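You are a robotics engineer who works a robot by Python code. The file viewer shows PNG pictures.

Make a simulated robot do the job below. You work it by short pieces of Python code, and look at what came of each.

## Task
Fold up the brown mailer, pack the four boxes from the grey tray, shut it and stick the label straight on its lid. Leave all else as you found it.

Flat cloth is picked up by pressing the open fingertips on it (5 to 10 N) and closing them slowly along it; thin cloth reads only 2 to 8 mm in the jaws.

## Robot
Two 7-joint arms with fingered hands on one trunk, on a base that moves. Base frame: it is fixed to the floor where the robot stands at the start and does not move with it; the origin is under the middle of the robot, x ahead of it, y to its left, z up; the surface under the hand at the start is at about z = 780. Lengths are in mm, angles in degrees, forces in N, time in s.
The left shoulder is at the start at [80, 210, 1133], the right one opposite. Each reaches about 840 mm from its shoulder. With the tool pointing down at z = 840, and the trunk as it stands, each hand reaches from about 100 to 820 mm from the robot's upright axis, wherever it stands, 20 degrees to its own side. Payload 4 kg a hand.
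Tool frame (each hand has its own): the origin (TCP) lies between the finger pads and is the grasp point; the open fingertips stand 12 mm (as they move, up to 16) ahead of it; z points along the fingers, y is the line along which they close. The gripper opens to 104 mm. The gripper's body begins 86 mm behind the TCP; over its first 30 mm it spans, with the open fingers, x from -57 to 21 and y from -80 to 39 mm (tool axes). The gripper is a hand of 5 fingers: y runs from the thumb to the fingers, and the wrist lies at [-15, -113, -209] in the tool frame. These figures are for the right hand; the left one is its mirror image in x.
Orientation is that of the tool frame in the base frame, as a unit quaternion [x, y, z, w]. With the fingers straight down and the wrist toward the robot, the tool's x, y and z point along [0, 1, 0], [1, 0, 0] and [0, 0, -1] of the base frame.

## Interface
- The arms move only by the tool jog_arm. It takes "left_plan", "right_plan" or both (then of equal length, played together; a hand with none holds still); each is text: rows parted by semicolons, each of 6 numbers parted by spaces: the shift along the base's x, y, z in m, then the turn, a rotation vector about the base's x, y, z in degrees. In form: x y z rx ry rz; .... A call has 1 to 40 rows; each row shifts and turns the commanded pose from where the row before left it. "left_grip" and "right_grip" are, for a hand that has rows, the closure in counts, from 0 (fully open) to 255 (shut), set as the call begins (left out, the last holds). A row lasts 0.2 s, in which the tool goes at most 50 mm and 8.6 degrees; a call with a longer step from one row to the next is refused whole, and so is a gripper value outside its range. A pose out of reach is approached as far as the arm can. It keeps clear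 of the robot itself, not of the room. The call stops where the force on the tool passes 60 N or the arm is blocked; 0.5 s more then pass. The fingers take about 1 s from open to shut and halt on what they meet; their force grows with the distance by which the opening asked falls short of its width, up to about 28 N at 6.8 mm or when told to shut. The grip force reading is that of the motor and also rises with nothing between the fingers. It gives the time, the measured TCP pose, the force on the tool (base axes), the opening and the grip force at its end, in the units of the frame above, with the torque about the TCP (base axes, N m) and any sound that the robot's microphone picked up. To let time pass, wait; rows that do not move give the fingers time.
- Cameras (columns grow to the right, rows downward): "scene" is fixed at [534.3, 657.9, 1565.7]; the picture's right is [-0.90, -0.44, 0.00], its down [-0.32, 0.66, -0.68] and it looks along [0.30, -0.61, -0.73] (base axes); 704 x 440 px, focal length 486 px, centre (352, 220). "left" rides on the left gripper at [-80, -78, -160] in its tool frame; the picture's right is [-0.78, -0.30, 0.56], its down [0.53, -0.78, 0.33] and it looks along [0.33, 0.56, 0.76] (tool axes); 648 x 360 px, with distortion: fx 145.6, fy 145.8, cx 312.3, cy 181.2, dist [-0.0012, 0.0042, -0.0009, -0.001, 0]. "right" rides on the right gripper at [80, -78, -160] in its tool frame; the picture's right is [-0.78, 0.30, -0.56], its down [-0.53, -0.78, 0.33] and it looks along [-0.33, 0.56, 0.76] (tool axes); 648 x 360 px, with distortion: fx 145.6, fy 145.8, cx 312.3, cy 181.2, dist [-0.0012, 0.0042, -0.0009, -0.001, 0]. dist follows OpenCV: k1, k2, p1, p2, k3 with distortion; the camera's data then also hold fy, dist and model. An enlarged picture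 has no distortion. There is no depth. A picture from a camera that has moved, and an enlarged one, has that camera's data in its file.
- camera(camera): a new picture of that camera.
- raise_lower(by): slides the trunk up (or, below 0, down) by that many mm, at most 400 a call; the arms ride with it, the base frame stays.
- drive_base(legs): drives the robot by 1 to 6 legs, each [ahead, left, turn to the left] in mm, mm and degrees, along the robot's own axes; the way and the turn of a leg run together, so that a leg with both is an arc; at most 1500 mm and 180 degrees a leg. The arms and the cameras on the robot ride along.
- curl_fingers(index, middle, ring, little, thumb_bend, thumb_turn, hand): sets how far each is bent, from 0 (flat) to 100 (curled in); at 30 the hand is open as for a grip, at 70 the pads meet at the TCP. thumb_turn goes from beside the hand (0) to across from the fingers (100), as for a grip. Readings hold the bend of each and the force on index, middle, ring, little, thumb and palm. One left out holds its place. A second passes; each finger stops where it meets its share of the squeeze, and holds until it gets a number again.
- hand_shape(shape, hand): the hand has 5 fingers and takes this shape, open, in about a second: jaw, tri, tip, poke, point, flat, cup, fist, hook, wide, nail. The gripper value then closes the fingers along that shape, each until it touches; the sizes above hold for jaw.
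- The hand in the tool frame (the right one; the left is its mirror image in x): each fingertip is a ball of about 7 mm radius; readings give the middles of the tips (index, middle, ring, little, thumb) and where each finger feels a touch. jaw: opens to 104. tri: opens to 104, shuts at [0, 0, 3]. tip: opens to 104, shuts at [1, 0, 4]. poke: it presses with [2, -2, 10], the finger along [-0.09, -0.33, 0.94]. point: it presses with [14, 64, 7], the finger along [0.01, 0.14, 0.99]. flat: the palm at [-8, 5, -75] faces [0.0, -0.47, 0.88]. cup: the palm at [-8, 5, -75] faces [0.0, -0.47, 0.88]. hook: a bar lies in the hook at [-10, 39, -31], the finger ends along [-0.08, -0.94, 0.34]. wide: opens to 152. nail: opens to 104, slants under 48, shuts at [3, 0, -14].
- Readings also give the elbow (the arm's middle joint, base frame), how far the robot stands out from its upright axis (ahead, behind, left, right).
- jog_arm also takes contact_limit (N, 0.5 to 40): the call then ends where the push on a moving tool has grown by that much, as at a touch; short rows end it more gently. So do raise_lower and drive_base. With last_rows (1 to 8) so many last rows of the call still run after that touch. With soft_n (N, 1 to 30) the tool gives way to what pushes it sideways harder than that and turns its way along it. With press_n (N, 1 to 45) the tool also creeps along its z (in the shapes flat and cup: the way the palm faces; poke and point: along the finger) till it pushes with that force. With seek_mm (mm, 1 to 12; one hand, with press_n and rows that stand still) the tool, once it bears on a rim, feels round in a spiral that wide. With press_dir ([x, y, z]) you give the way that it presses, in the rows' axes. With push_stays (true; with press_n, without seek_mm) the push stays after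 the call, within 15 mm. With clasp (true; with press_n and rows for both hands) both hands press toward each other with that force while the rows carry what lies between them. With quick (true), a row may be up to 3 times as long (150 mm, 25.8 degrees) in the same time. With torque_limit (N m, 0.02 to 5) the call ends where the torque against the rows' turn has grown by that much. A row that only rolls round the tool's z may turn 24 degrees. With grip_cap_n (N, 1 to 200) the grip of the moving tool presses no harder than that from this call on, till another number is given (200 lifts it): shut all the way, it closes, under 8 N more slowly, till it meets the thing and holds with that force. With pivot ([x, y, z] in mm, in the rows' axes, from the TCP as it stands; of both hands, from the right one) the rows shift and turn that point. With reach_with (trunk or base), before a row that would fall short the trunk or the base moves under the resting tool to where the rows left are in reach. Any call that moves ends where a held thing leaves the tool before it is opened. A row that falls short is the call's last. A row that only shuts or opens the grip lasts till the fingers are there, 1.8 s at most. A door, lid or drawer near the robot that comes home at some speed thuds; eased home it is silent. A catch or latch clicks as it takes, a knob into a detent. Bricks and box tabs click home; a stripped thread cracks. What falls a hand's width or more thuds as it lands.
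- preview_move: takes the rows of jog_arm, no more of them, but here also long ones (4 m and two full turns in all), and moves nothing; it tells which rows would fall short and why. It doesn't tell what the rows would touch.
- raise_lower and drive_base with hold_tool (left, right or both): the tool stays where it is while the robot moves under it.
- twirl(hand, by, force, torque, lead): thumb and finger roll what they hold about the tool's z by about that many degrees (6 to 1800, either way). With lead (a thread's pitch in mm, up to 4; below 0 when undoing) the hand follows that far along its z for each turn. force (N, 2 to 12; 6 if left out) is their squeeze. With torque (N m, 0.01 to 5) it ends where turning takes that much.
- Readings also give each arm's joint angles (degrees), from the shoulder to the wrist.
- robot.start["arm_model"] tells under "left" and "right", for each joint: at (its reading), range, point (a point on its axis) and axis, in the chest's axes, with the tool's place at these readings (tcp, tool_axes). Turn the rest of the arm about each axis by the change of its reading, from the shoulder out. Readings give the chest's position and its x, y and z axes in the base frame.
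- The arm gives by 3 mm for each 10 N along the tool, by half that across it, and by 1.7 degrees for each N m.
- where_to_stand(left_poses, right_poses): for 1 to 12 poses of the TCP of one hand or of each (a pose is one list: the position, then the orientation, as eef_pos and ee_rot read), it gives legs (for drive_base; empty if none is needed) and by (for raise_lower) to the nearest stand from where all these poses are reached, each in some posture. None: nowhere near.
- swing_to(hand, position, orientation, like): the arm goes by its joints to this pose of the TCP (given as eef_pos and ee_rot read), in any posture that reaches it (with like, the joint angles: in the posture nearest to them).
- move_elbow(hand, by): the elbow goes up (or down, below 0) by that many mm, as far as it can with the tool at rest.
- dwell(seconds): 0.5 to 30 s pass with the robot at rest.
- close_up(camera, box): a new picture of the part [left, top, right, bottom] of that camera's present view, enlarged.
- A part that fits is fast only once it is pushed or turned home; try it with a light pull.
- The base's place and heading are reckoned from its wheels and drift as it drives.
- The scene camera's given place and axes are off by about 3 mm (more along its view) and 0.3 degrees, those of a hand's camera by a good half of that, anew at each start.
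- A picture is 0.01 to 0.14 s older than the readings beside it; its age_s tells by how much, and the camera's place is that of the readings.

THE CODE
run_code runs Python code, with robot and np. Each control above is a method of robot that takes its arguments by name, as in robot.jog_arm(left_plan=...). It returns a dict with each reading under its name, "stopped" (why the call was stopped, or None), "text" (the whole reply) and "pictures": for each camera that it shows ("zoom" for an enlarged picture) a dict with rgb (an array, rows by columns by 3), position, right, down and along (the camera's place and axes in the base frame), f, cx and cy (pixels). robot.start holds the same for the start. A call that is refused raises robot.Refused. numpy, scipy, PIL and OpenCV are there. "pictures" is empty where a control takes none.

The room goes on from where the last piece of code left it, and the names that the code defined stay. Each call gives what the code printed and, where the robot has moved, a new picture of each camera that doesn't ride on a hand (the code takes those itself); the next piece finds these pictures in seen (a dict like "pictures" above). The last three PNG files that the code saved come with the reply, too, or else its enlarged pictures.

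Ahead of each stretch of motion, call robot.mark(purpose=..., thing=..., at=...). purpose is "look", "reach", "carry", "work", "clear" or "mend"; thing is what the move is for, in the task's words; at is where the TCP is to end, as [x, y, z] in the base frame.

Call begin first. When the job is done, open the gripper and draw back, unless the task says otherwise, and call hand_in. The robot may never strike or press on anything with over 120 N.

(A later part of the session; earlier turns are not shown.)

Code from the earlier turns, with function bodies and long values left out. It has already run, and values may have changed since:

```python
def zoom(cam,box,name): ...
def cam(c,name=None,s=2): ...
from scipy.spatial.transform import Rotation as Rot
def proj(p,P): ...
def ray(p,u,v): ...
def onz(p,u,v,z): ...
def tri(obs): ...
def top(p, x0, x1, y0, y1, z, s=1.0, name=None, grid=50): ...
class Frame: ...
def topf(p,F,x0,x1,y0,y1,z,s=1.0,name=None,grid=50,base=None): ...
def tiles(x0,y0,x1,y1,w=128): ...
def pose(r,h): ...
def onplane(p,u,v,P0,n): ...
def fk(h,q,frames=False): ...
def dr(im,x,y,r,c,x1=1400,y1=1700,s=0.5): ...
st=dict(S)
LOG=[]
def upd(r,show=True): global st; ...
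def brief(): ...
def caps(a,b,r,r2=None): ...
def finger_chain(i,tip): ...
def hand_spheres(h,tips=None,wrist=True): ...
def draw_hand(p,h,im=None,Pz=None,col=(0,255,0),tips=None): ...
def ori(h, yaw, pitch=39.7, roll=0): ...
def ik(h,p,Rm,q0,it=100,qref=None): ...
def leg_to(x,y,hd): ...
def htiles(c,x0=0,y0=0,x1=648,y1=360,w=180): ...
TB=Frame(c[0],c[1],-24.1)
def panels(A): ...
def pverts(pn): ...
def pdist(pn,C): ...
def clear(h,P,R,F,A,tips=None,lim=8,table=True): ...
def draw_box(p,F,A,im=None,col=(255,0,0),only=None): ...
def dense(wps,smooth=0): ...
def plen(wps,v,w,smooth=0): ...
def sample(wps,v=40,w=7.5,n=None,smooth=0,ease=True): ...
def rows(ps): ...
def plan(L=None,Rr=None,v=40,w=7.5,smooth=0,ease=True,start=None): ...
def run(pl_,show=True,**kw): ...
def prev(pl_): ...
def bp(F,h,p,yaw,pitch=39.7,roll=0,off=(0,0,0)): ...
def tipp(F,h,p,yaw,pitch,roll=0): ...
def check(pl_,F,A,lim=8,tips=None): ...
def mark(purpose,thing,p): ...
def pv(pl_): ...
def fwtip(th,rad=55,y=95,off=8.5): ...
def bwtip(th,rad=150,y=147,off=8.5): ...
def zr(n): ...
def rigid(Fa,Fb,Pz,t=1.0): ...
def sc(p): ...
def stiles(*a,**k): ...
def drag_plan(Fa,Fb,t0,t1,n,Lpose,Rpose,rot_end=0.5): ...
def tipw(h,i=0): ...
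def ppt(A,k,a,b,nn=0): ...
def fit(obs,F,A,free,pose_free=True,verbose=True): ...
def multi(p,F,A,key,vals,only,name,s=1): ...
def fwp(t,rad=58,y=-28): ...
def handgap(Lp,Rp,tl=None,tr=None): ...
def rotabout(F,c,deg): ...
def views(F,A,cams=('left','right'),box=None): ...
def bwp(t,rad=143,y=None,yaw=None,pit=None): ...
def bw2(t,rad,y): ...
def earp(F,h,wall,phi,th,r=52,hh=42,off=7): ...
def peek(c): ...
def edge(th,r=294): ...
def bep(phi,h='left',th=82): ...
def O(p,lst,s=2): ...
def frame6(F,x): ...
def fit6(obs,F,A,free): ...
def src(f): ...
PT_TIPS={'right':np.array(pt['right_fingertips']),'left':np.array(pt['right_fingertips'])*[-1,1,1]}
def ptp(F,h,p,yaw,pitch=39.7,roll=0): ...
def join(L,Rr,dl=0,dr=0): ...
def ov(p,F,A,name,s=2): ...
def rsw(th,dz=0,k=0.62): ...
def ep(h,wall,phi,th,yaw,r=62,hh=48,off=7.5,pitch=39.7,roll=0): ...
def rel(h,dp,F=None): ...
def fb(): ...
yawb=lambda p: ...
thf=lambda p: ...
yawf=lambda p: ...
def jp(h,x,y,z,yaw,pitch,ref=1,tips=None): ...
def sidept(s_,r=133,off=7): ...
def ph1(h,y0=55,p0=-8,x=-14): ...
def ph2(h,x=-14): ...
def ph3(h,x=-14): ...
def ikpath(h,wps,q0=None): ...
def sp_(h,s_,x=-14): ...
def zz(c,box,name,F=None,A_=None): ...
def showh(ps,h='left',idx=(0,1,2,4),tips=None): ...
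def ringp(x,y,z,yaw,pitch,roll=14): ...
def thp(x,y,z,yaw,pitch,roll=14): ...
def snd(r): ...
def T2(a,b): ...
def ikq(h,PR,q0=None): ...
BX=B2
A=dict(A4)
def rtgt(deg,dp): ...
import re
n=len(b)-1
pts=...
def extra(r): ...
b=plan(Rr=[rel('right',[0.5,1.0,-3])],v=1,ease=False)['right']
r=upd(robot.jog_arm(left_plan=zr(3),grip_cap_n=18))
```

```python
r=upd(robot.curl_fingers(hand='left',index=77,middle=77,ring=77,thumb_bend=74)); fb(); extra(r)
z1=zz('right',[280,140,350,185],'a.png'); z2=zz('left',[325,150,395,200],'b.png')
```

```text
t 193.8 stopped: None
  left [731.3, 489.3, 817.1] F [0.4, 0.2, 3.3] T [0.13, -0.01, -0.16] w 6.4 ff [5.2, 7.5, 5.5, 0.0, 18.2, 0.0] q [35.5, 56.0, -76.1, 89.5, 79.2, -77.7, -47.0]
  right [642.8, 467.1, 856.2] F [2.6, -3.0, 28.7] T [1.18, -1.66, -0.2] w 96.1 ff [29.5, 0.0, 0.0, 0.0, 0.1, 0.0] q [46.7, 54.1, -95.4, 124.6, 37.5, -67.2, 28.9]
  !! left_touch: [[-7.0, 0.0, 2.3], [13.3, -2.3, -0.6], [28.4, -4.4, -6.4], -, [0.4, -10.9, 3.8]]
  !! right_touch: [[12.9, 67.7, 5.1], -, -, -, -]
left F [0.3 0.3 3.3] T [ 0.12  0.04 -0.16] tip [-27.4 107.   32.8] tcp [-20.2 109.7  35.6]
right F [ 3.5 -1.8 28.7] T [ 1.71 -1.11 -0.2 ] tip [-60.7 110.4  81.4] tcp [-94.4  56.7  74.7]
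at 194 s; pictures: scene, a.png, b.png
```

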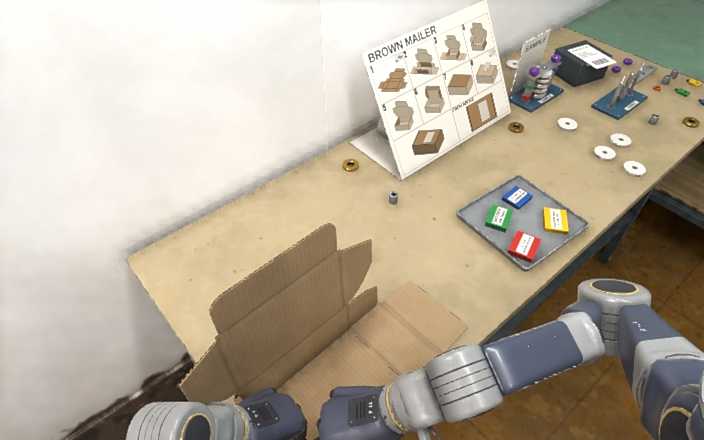

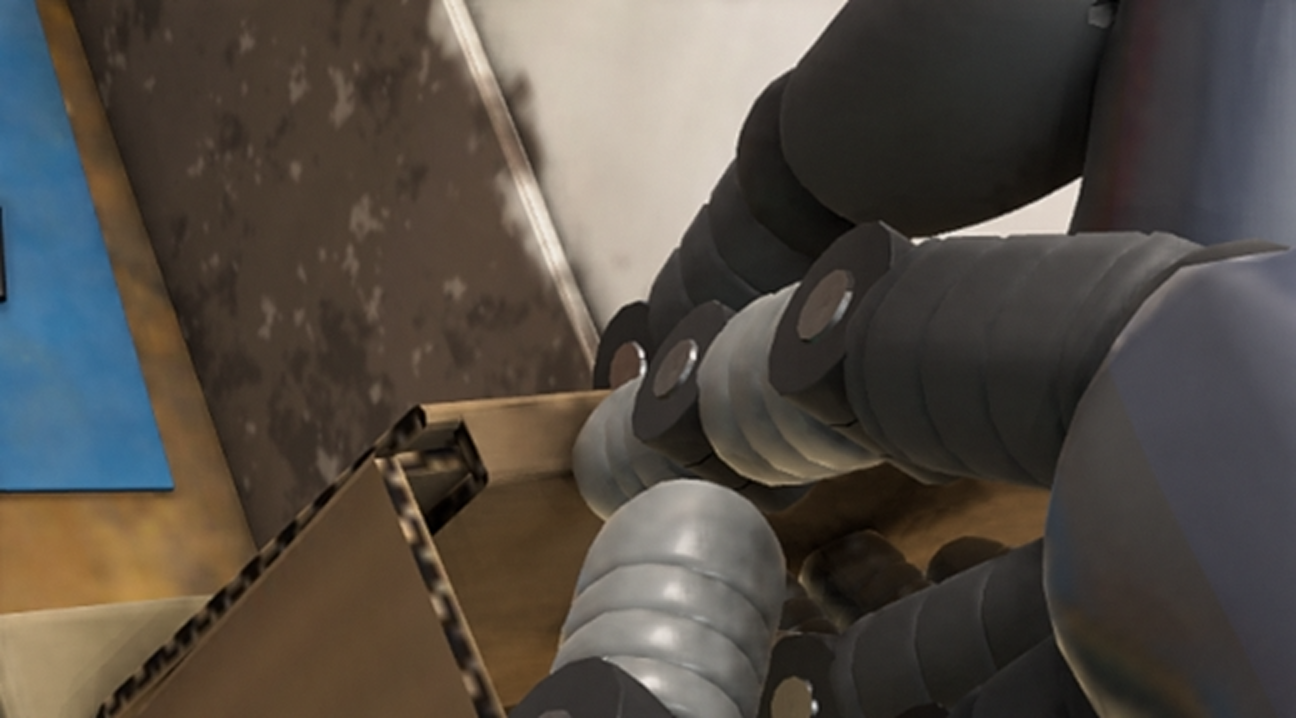

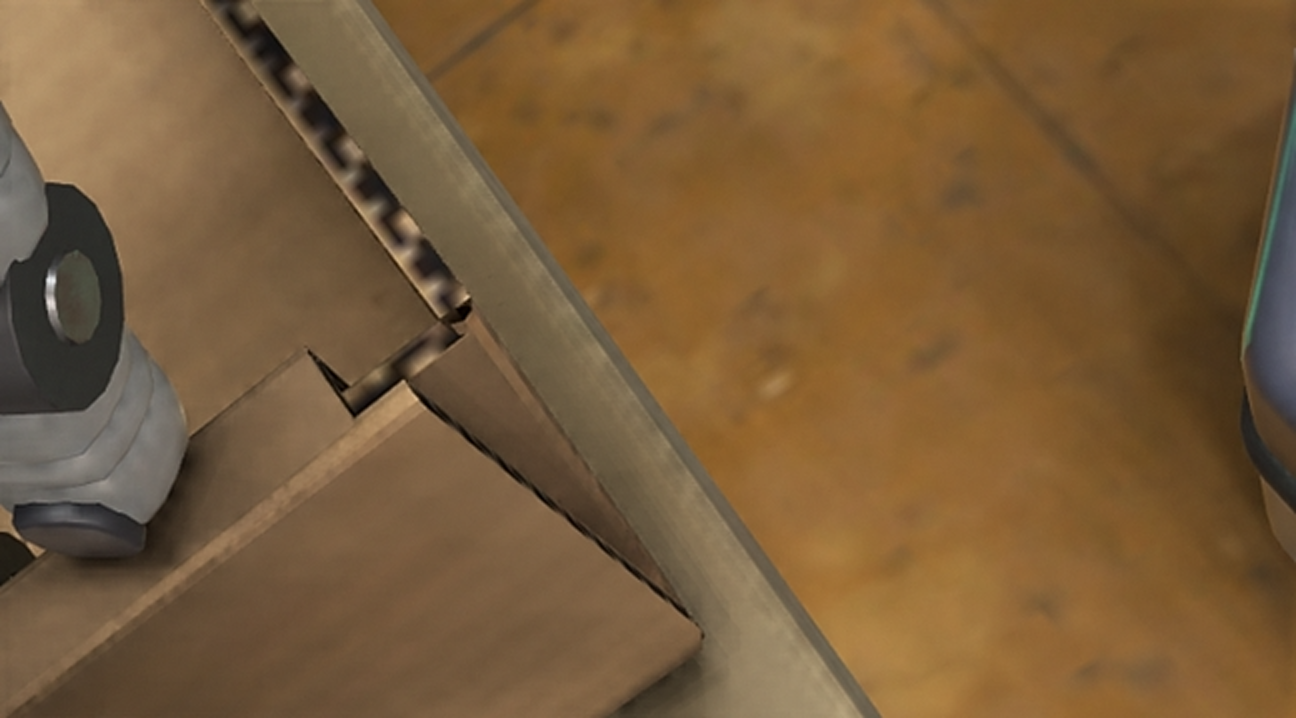

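```python
r=upd(robot.jog_arm(left_plan='0 0 -0.001 0 0 0',grip_cap_n=200),False); extra(r)
r=upd(robot.curl_fingers(hand='left',index=80,middle=80,ring=80,little=78,thumb_bend=78)); fb(); extra(r)
z1=zz('right',[280,140,350,185],'a.png'); z2=zz('left',[325,150,395,200],'b.png')
```

```text
t 195.8 stopped: None
  left [731.3, 490.4, 815.9] F [1.8, -0.6, 2.2] T [0.32, 0.02, -0.27] w 6.2 ff [4.4, 7.6, 6.2, 2.9, 20.8, 0.0] q [35.4, 55.9, -76.2, 89.4, 79.2, -77.8, -47.0]
  right [643.0, 465.5, 855.7] F [5.4, -0.7, 27.1] T [1.13, -1.61, -0.22] w 0.0 ff [28.9, 0.0, 0.1, 0.1, 0.1, 0.0] q [46.7, 54.0, -95.5, 124.6, 37.4, -67.2, 28.9]
  !! left_touch: [[-6.5, -2.2, 1.8], [8.1, -3.5, -1.2], [23.5, -6.6, -6.7], [37.6, -9.5, -20.5], [0.7, -12.4, 3.8]]
  !! right_touch: [[12.8, 67.6, 5.3], -, -, -, -]
left F [1.9 0.1 2.2] T [ 0.29  0.14 -0.27] tip [-26.2 108.9  33.2] tcp [-20.6 110.7  34.4]
right F [ 5.3  1.3 27.1] T [ 1.64 -1.08 -0.22] tip [-59.8 109.9  80.2] tcp [-93.6  55.2  74.2]
at 196 s; pictures: scene, a.png, b.png
```

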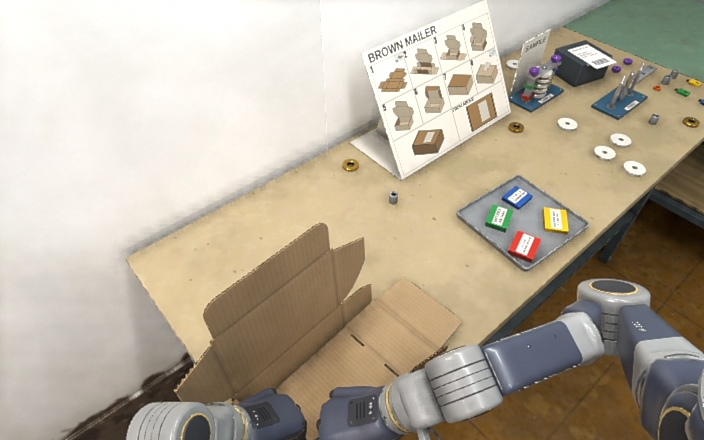

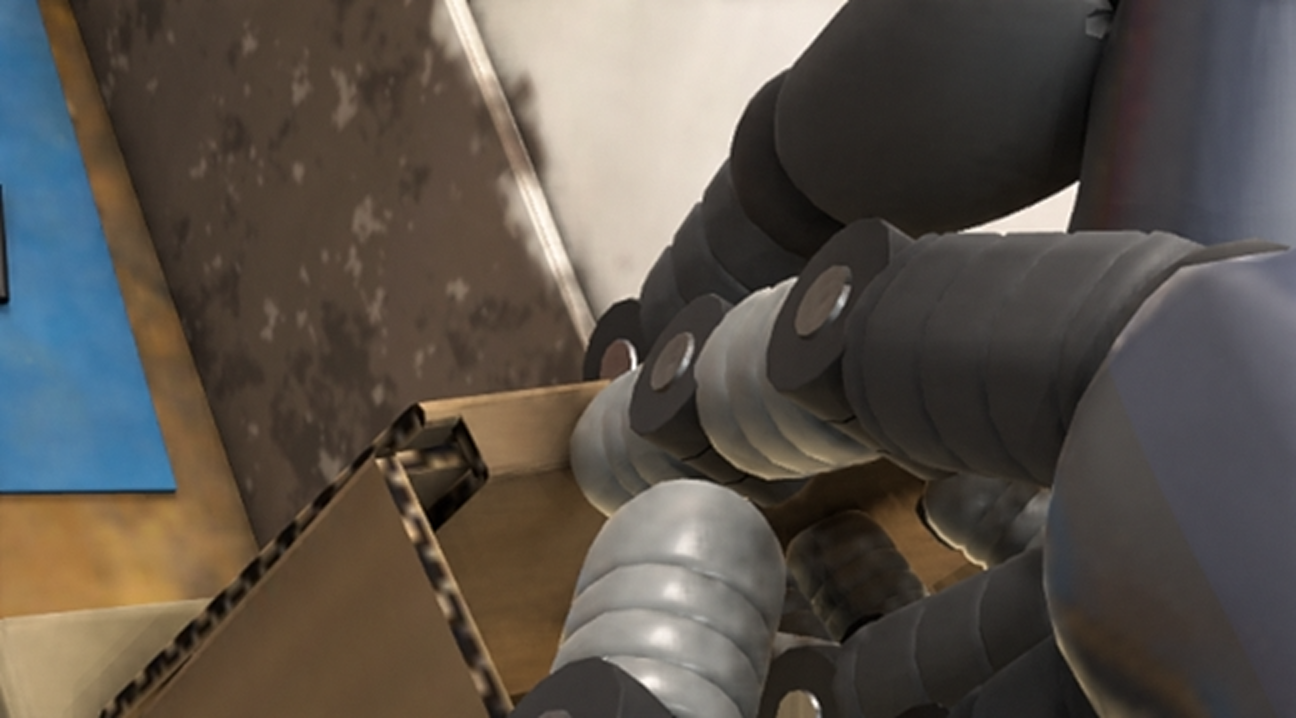

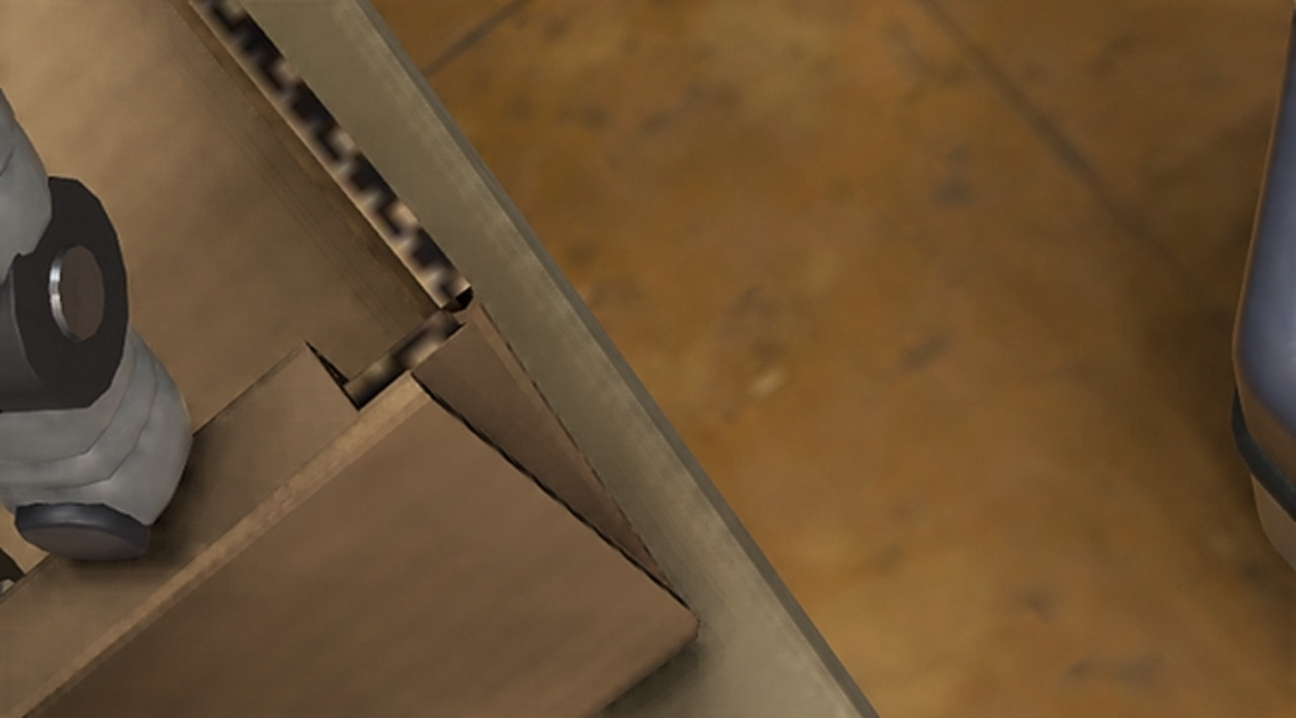

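```python
W=[ptp(BX,'right',[-64,106,100],46,38),ptp(BX,'right',[-55,60,122],52,36),ptp(BX,'right',[-10,-40,118],62,33)]
a=plan(Rr=[W[0]],v=10,ease=False)['right']; b=plan(Rr=W[1:],v=38,start={'right':a[-1]})['right']
pl={'right':a+b[1:]}; print(len(pl['right']),pv(pl)); check(pl,BX,A,6,PT_TIPS['right'])
mark('clear','brown mailer: off the rim, toward the right ears',W[-1][0])
r=run(pl); fb(); extra(r)
V=views(BX,{**A,'r1L':85,'r2L':94},('right',))
p=V['right']; uv=np.array([proj(p,BX.w(x)) for x in([-75,112,0],[75,112,0],[-75,112,77],[75,112,77])]); print(uv.round())
def zbox(c,pts,name,m=10,F=None,A_=None,p=None):
    p=p or (sc(peek(c)) if c=='scene' else peek(c)); uv=np.array([proj(p,x) for x in pts]); H_,W_=p['rgb'].shape[:2]
    b=[int(max(0,uv[:,0].min()-m)),int(max(0,uv[:,1].min()-m)),int(min(W_,uv[:,0].max()+m)),int(min(H_,uv[:,1].max()+m))]
    return zz(c,b,name,F,A_)
z1=zbox('right',[BX.w(x) for x in([-75,112,0],[75,112,0],[-75,112,30],[75,112,30])],'a.png',4)
```

```text
10 every row is in reach
right 0 {'feL:i3': 1.0, 'sL:i3': 1.2, 'rimL:i3': -4.9, 'inL:i3': -4.9}
right 1 {'rimL:i3': 1.5, 'inL:i3': 1.5}
right err [ -7.1   0.1 -16.1] [-3.6  3.2  0.2]
t 198.8 stopped: None
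  left [730.9, 490.1, 816.0] F [-0.4, 1.0, 3.6] T [0.19, 0.03, -0.07] w 6.1 ff [7.0, 8.0, 7.7, 0.1, 23.0, 0.0] q [35.7, 55.8, -76.2, 89.8, 79.1, -77.7, -46.6]
  right [640.6, 295.5, 875.9] F [0.1, 0.1, 0.3] T [-0.01, 0.03, 0.03] w 0.0 ff [0.0, 0.0, 0.1, 0.0, 0.0, 0.0] q [66.6, 63.6, -82.1, 106.8, 84.9, -69.9, -30.6]
  !! left_touch: [[-5.0, -1.0, 0.8], [7.1, -4.6, 0.4], [20.3, -10.8, -6.0], -, [1.4, -13.3, 3.8]]
left F [-0.7  0.8  3.6] T [ 0.17  0.1  -0.07] tip [-25.5 107.2  33.9] tcp [-20.8 110.3  34.5]
right F [0.1 0.1 0.3] T [-0.02  0.02  0.03] tip [-17.4 -43.   95.7] tcp [ -33.7 -103.8   94.4]
[[259. 117.]
 [315. 137.]
 [272.  87.]
 [334. 118.]]
at 199 s; pictures: scene, right.png, a.png
```

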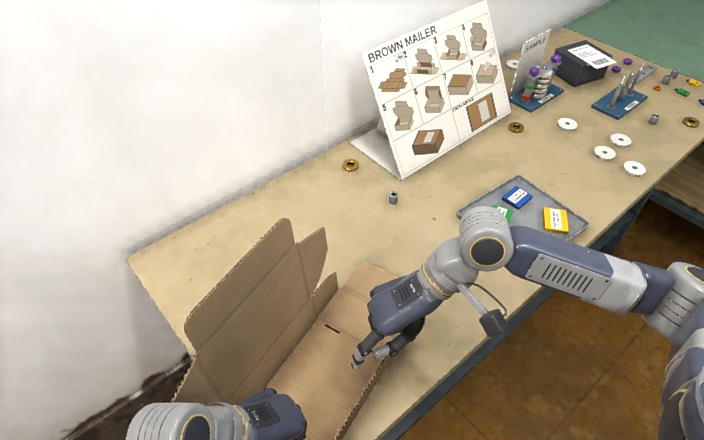

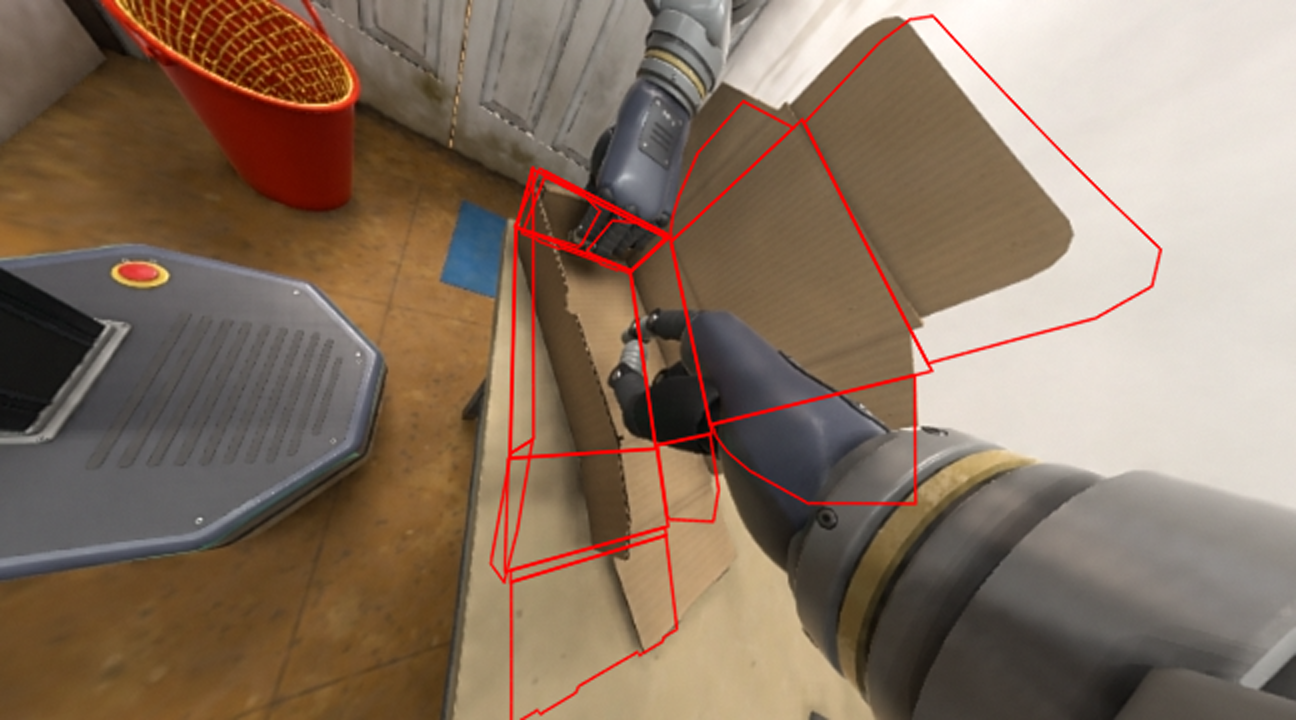

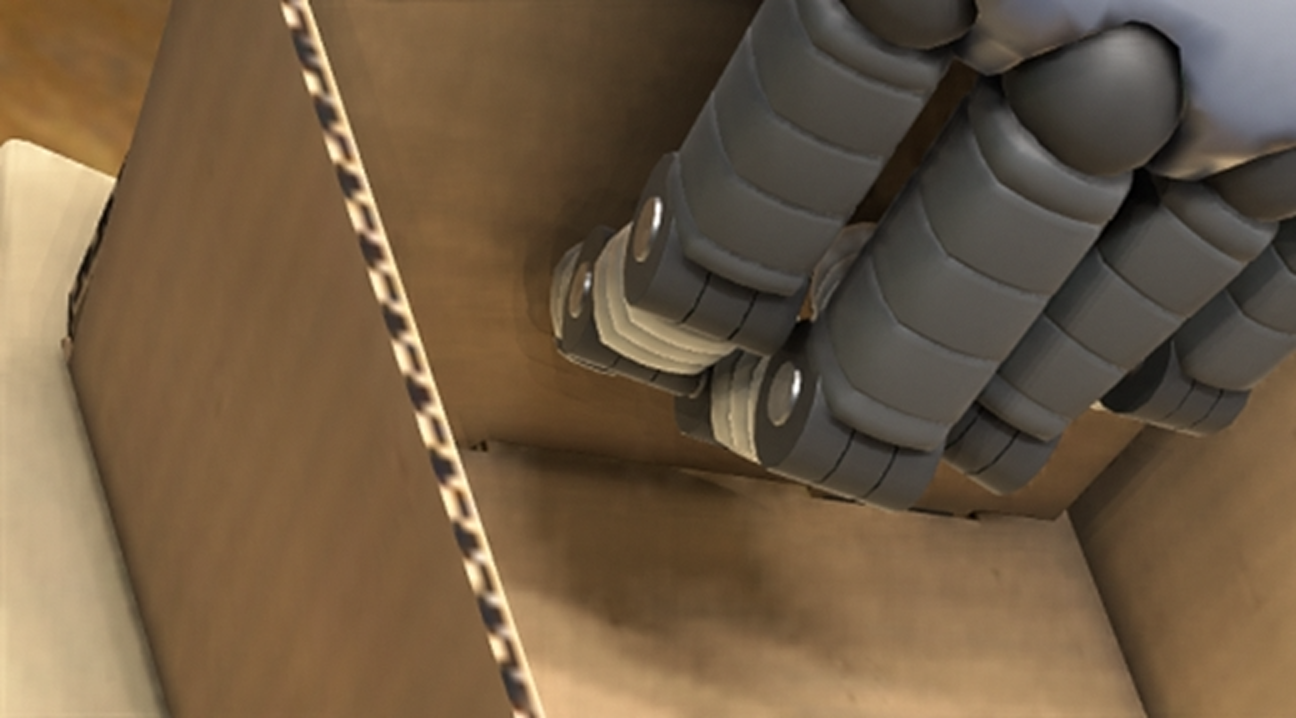

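```python
z1=zz('right',[297,125,325,141],'a.png'); z3=zz('right',[270,116,298,132],'c.png'); z2=zz('left',[215,60,385,215],'b.png')
```

```text
at 199 s; pictures: a.png, c.png, b.png
```

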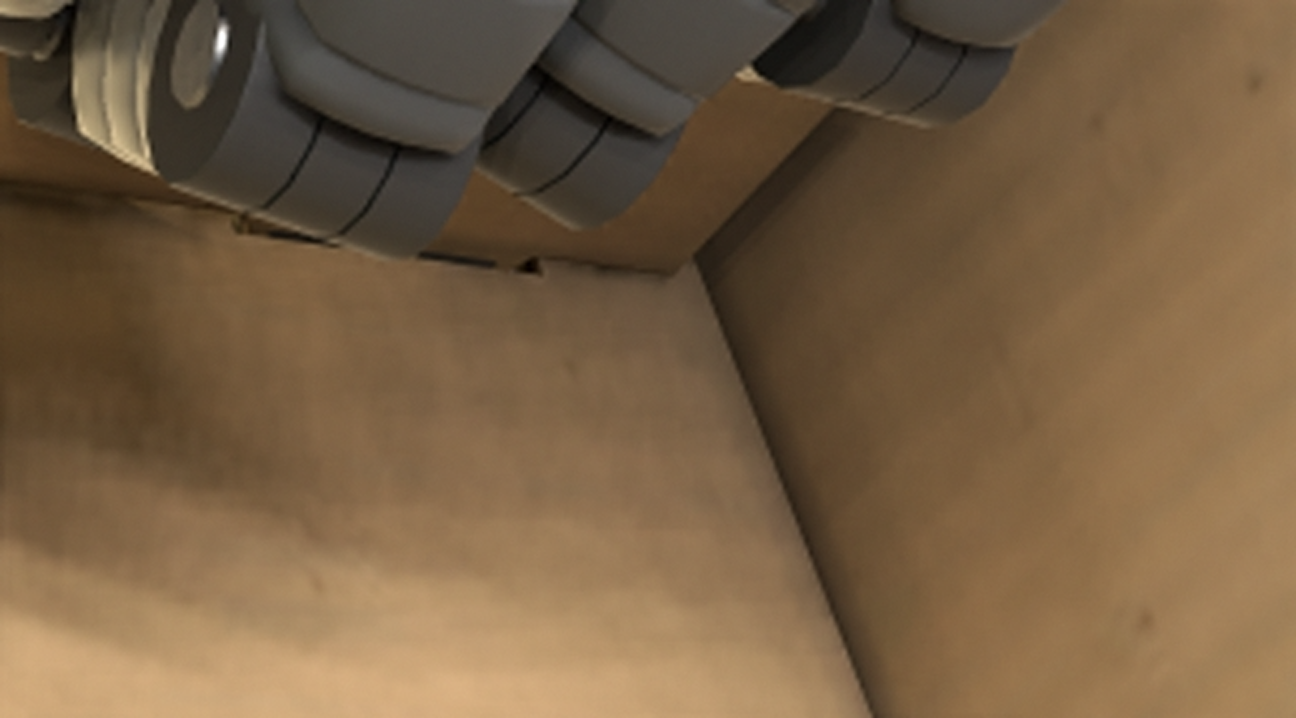

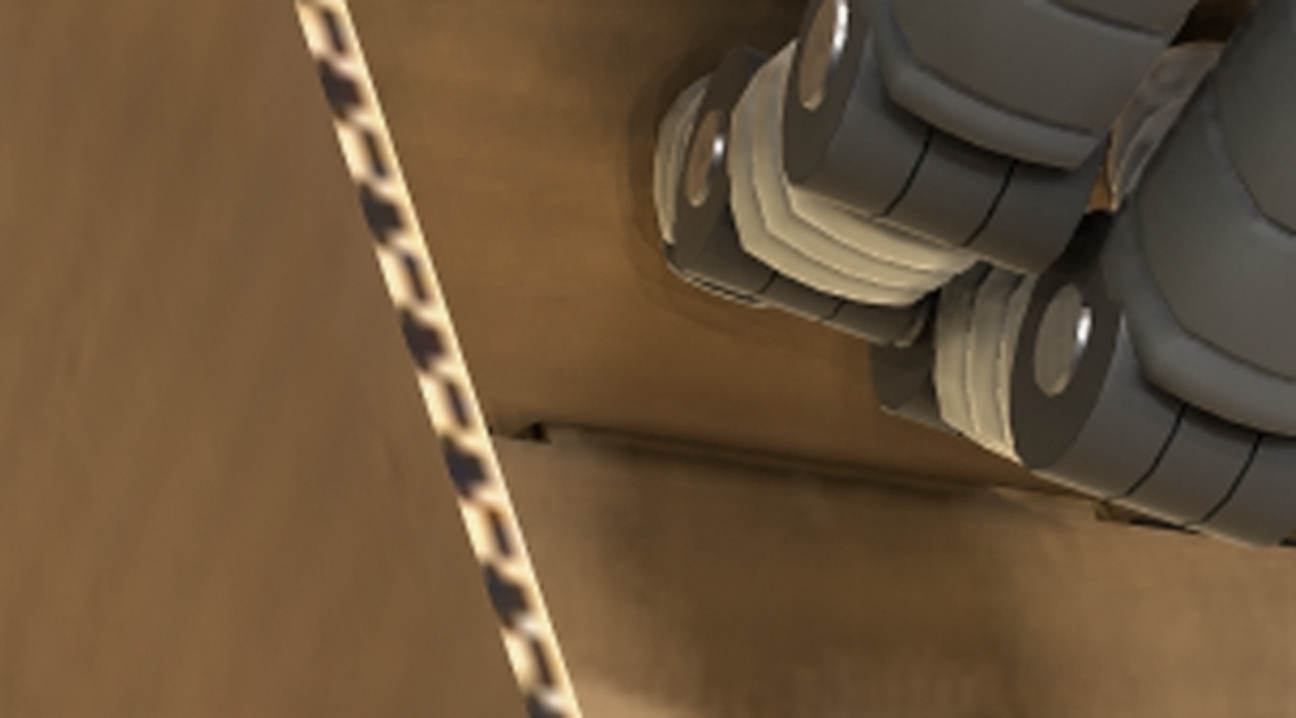

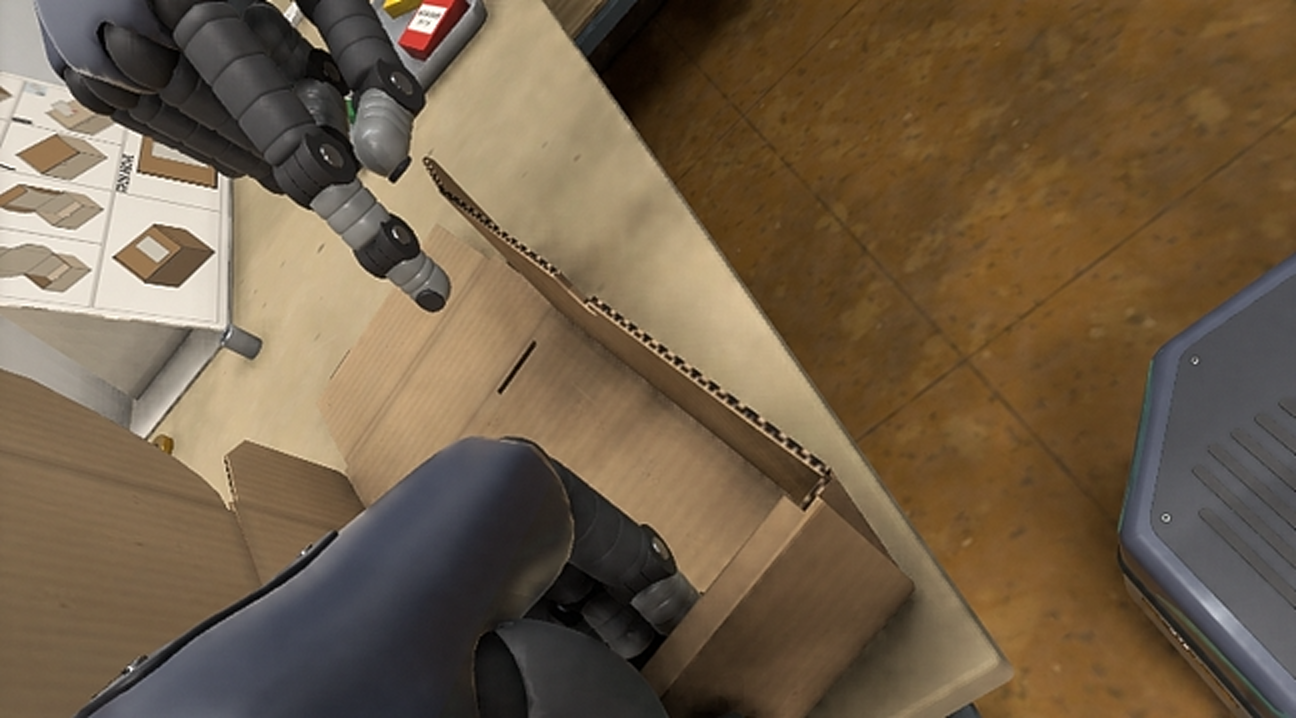

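```python
print([l['time_s'] for l in LOG if 'click' in l['text'].lower()])
z1=zz('right',[245,70,385,335],'a.png'); z3=zz('scene',[160,200,440,440],'c.png')
```

```text
[]
at 199 s; pictures: a.png, c.png
```

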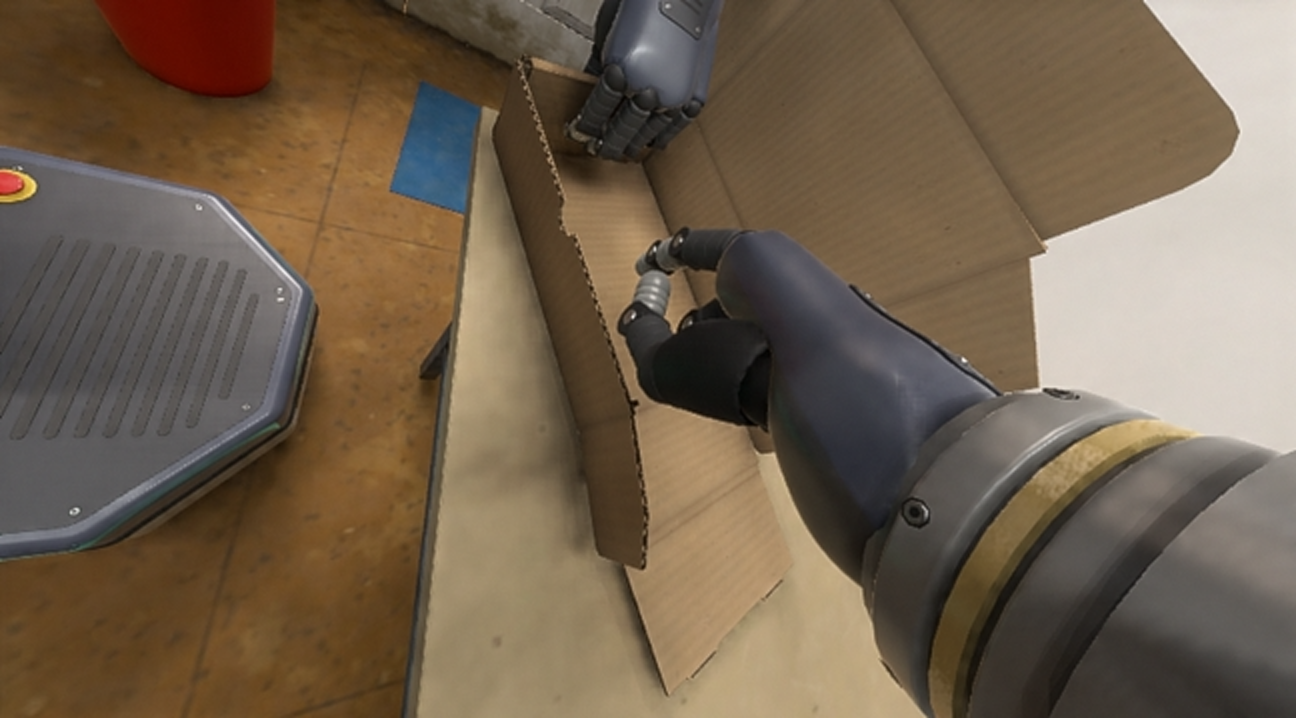

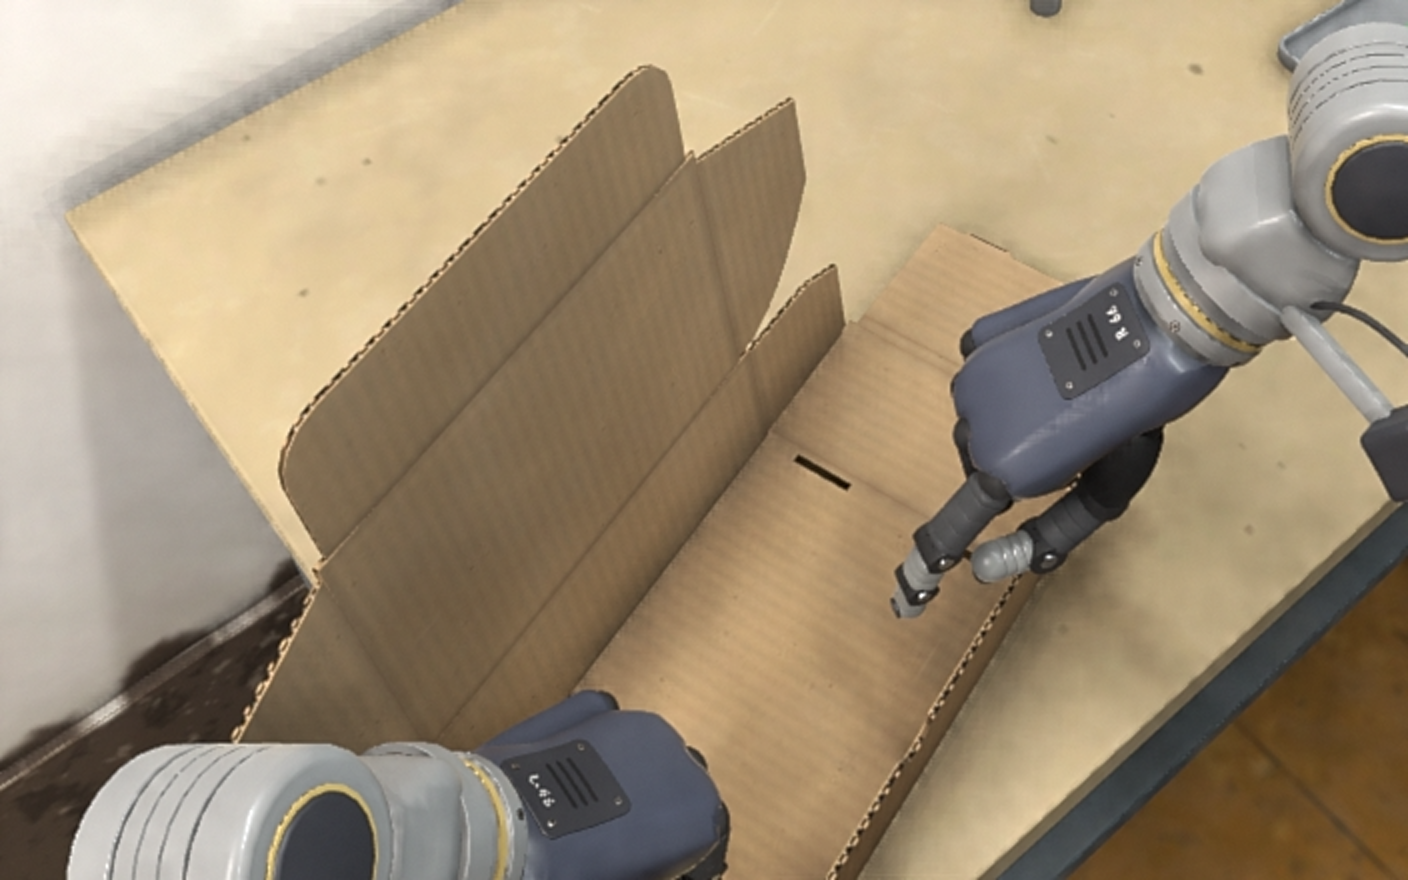

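```python
obs=O(z1,[(523,60,'f',75.3,115.5),(494,143,'f',0,115.5),(634,404,'f',75.3,-115.5),(643,567,'feR',72,58),(599,552,'feR',71,4),(668,696,'inR',72.7,-71),(792,564,'inR',72.7,71),(1046,249,'lid',150,-107.5)])
obs+=O(z2,[(517,367,'base',-40.5,-112),(440,226,'inR',72.7,-71),(320,403,'inR',72.7,71),(427,160,'feR',72,58),(245,440,'beR',71,4),(228,457,'beR',72,58),(914,590,'sL',0,-78),(822,500,'sL',75.3,-78),(830,470,'f',75.3,115.5)])
obs+=O(sc(z3),[(822,472,'base',40.5,-112),(940,223,'inR',72.7,71),(834,265,'beR',72,58),(692,152,'lid',150,-107.5),(316,572,'lid',150,107.5),(792,98,'dR',65.5,120)])
c=BX.w([-20,115,0]); F0=rotabout(BX,c,15)
fr=['f','b','lid','sL','sR','feR','beR','dR']
G2,A3=fit6(obs,F0,A,fr)
print(TB.l(G2.o),G2.deg-TB.deg,[G2.l(tipw('left',i)).round() for i in range(5)])
ov(z1,G2,A3,'a.png');ov(z2,G2,A3,'b.png')
print(clear('right',*pose(st,'right'),G2,A3,None,30))
```

```text
pose [-0.3 -0.9  4.3 -1.6 -1.8 -0.7] {'f': 86.6, 'b': 66.2, 'lid': 28.2, 'sL': 89.8, 'sR': -1.7, 'feR': -9.2, 'beR': 17.4, 'dR': 4.4} res [ -2.  -1.   1.  -3.   1.   5.   2.   2.   1.   1.  -2.   1.   2.   2.
   1.   1.  -0.   0.   3.   1.  -2.  -1.   2.  -0.  55.   1.  -0. -13.
  -1.  -0.   0.  -0.  -2.   2.  -1.   1.  -1.   1.  -1.  -1.  -1.   3.
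  -1.   2.  -1.   3.]
[ 117.346629   -119.91734859    4.28174917] 16.981683592469288 [array([-27., 109.,  35.]), array([-12., 107.,  40.]), array([  4., 107.,  46.]), array([ 14., 101.,  58.]), array([-18., 127.,  32.])]
{'f:i3': 23.8}
at 199 s; pictures: a.png, b.png
```

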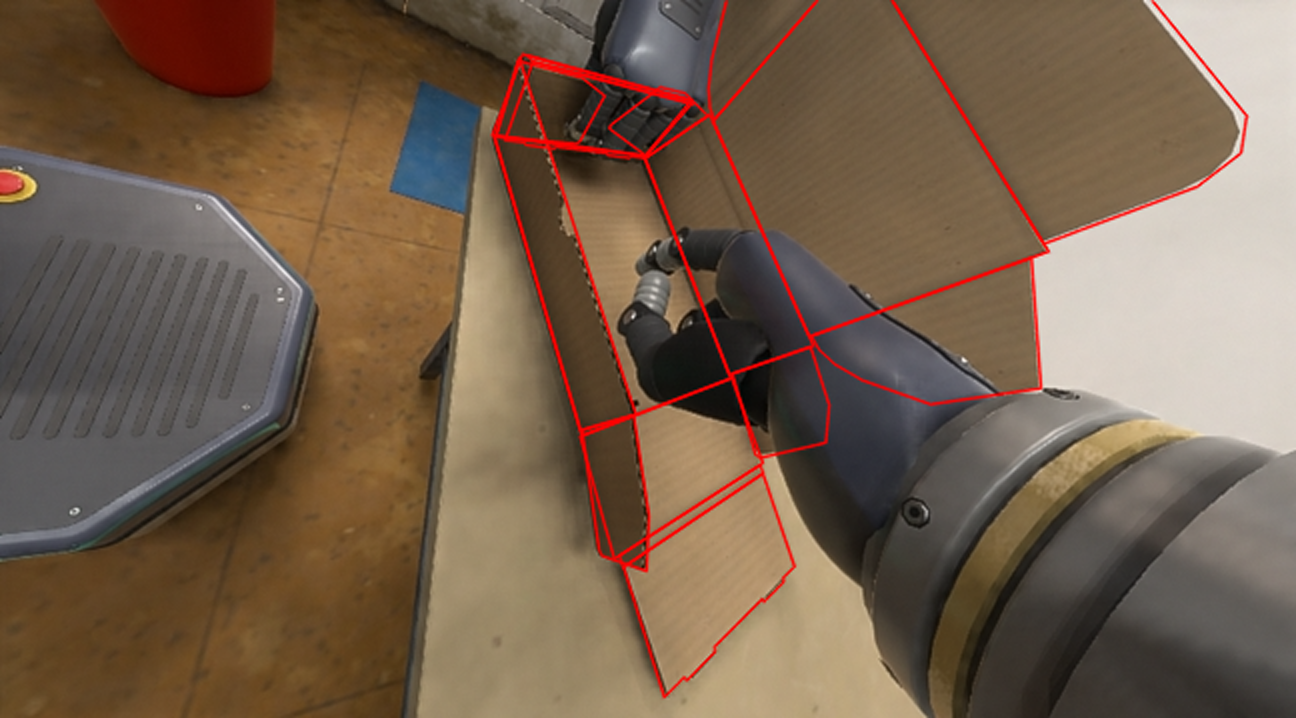

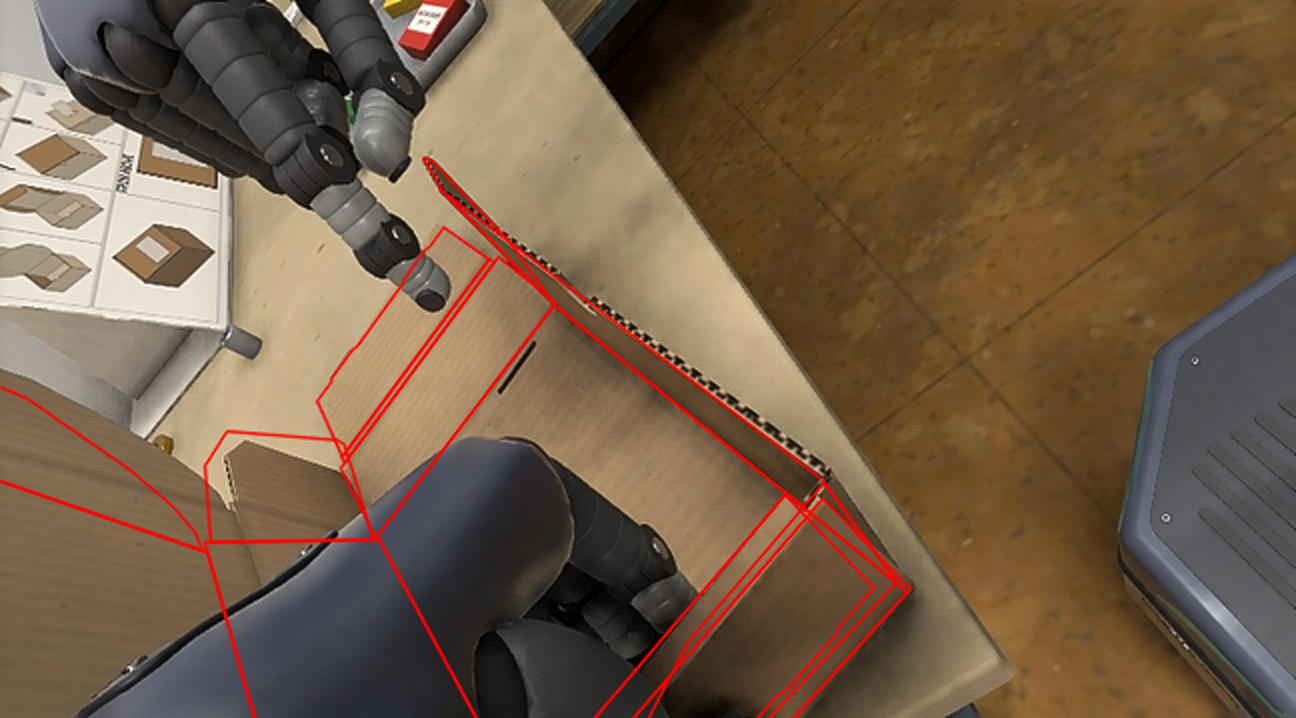

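```python
A={**A3,'b':87,'lid':2,'beR':0,'dR':0,'sR':0,'f':85,'r1L':84,'r2L':96,'sL':90}
c=TB.w([66,-138,0]); BT=Frame(c[0],c[1],TB.deg-6,781.5)
PL,RL=pose(st,'left')
def Lfor(F): return F.w(G2.l(PL)+[0,0,0.5]),Rot.from_matrix(F.R@G2.R.T)*RL
Lt=Lfor(BT); print(TB.l(PL).round(),TB.l(Lt[0]).round(),(Lt[1]*RL.inv()).as_rotvec(degrees=True).round(1))
pL=plan(L=[Lt],v=10,w=3.2)['left']
def Fat(t):
    P_,R_=pL[int(round(t))]; F=Frame(0,0,0); F.R=R_.as_matrix()@RL.as_matrix().T@G2.R; F.o=P_-F.R@G2.l(PL); F.deg=0; return F
Rw=[ptp(BT,'right',[-5,-130,112],62,36),ptp(BT,'right',[20,-215,85],68,39),ptp(BT,'right',[85,-228,58],74,39.7)]
pr=plan(Rr=Rw,v=30)['right']
pl=join(pL,pr,2,0); print(len(pL),len(pr),pv(pl))
for i,(P_,R_) in enumerate(pl['right']):
    print(i,clear('right',P_,R_,Fat(min(max(i-2,0),len(pL)-1)),A,PT_TIPS['right'],20))
print([TB.l(BT.w(ppt(A,k,a,b))).round() for k,a,b in(('inR',72.7,-71),('inR',0,-73.5),('sR',0,-78),('sL',0,-78),('sL',0,78))])
```

```text
[ 63. -20.  36.] [ 56. -26.  38.] [  2.1   1.2 -23. ]
10 12 every row is in reach
0 {}
1 {}
2 {'f:i3': 17.8}
3 {}
4 {}
5 {}
6 {}
7 {}
8 {}
9 {}
10 {}
11 {}
[array([ -33., -403.,    3.]), array([ -28., -331.,    3.]), array([ -24., -248.,    3.]), array([  1., -11.,   3.]), array([156., -28.,   3.])]
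at 199 s; pictures: scene
```

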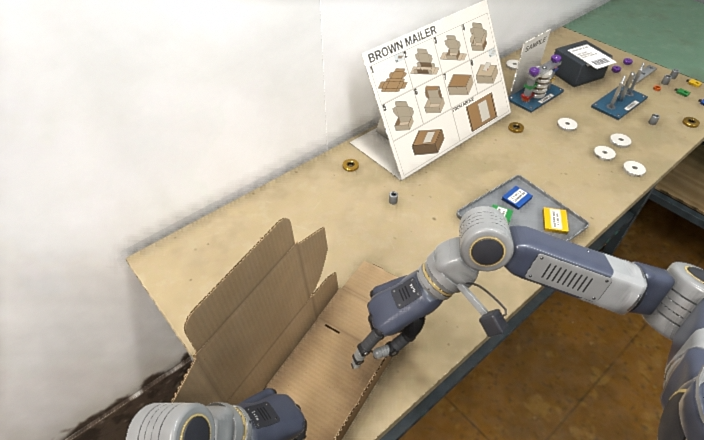

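```python
mark('carry','brown mailer: bring its right panel over the table edge',Lt[0])
r=run(pl); BX=BT; fb(); extra(r)
V=views(BX,A)
```

```text
left err [1.1 0.2 0.2] [-0.5 -0.   0.3]
right err [ 2.1 -1.7  0.4] [0.1 0.3 0.5]
t 201.4 stopped: None
  left [723.1, 488.0, 817.7] F [-0.2, 0.7, 0.3] T [0.09, 0.02, -0.03] w 6.7 ff [9.6, 7.3, 6.7, 0.0, 23.4, 0.1] q [27.3, 60.0, -74.3, 79.9, 88.6, -87.5, -67.1]
  right [611.5, 86.3, 839.7] F [0.4, 0.1, 0.5] T [-0.01, -0.05, 0.01] w 0.0 ff [0.1, 0.1, 0.0, 0.0, 0.1, 0.0] q [68.5, 67.9, -75.1, 67.9, 99.2, -83.5, -73.2]
  !! left_touch: [[-5.7, 1.2, 0.9], [5.9, -4.4, 0.6], [21.1, -12.9, -8.7], -, [0.9, -13.6, 4.0]]
left F [-0.5  0.5  0.3] T [ 0.07  0.06 -0.03] tip [-26.6 107.5  35.1] tcp [-21.2 111.1  36.2]
right F [0.3 0.3 0.5] T [ 0.02 -0.05  0.01] tip [  86.8 -229.4   57.5] tcp [  83.7 -292.4   58.2]
at 201 s; pictures: scene, left.png, right.png
```

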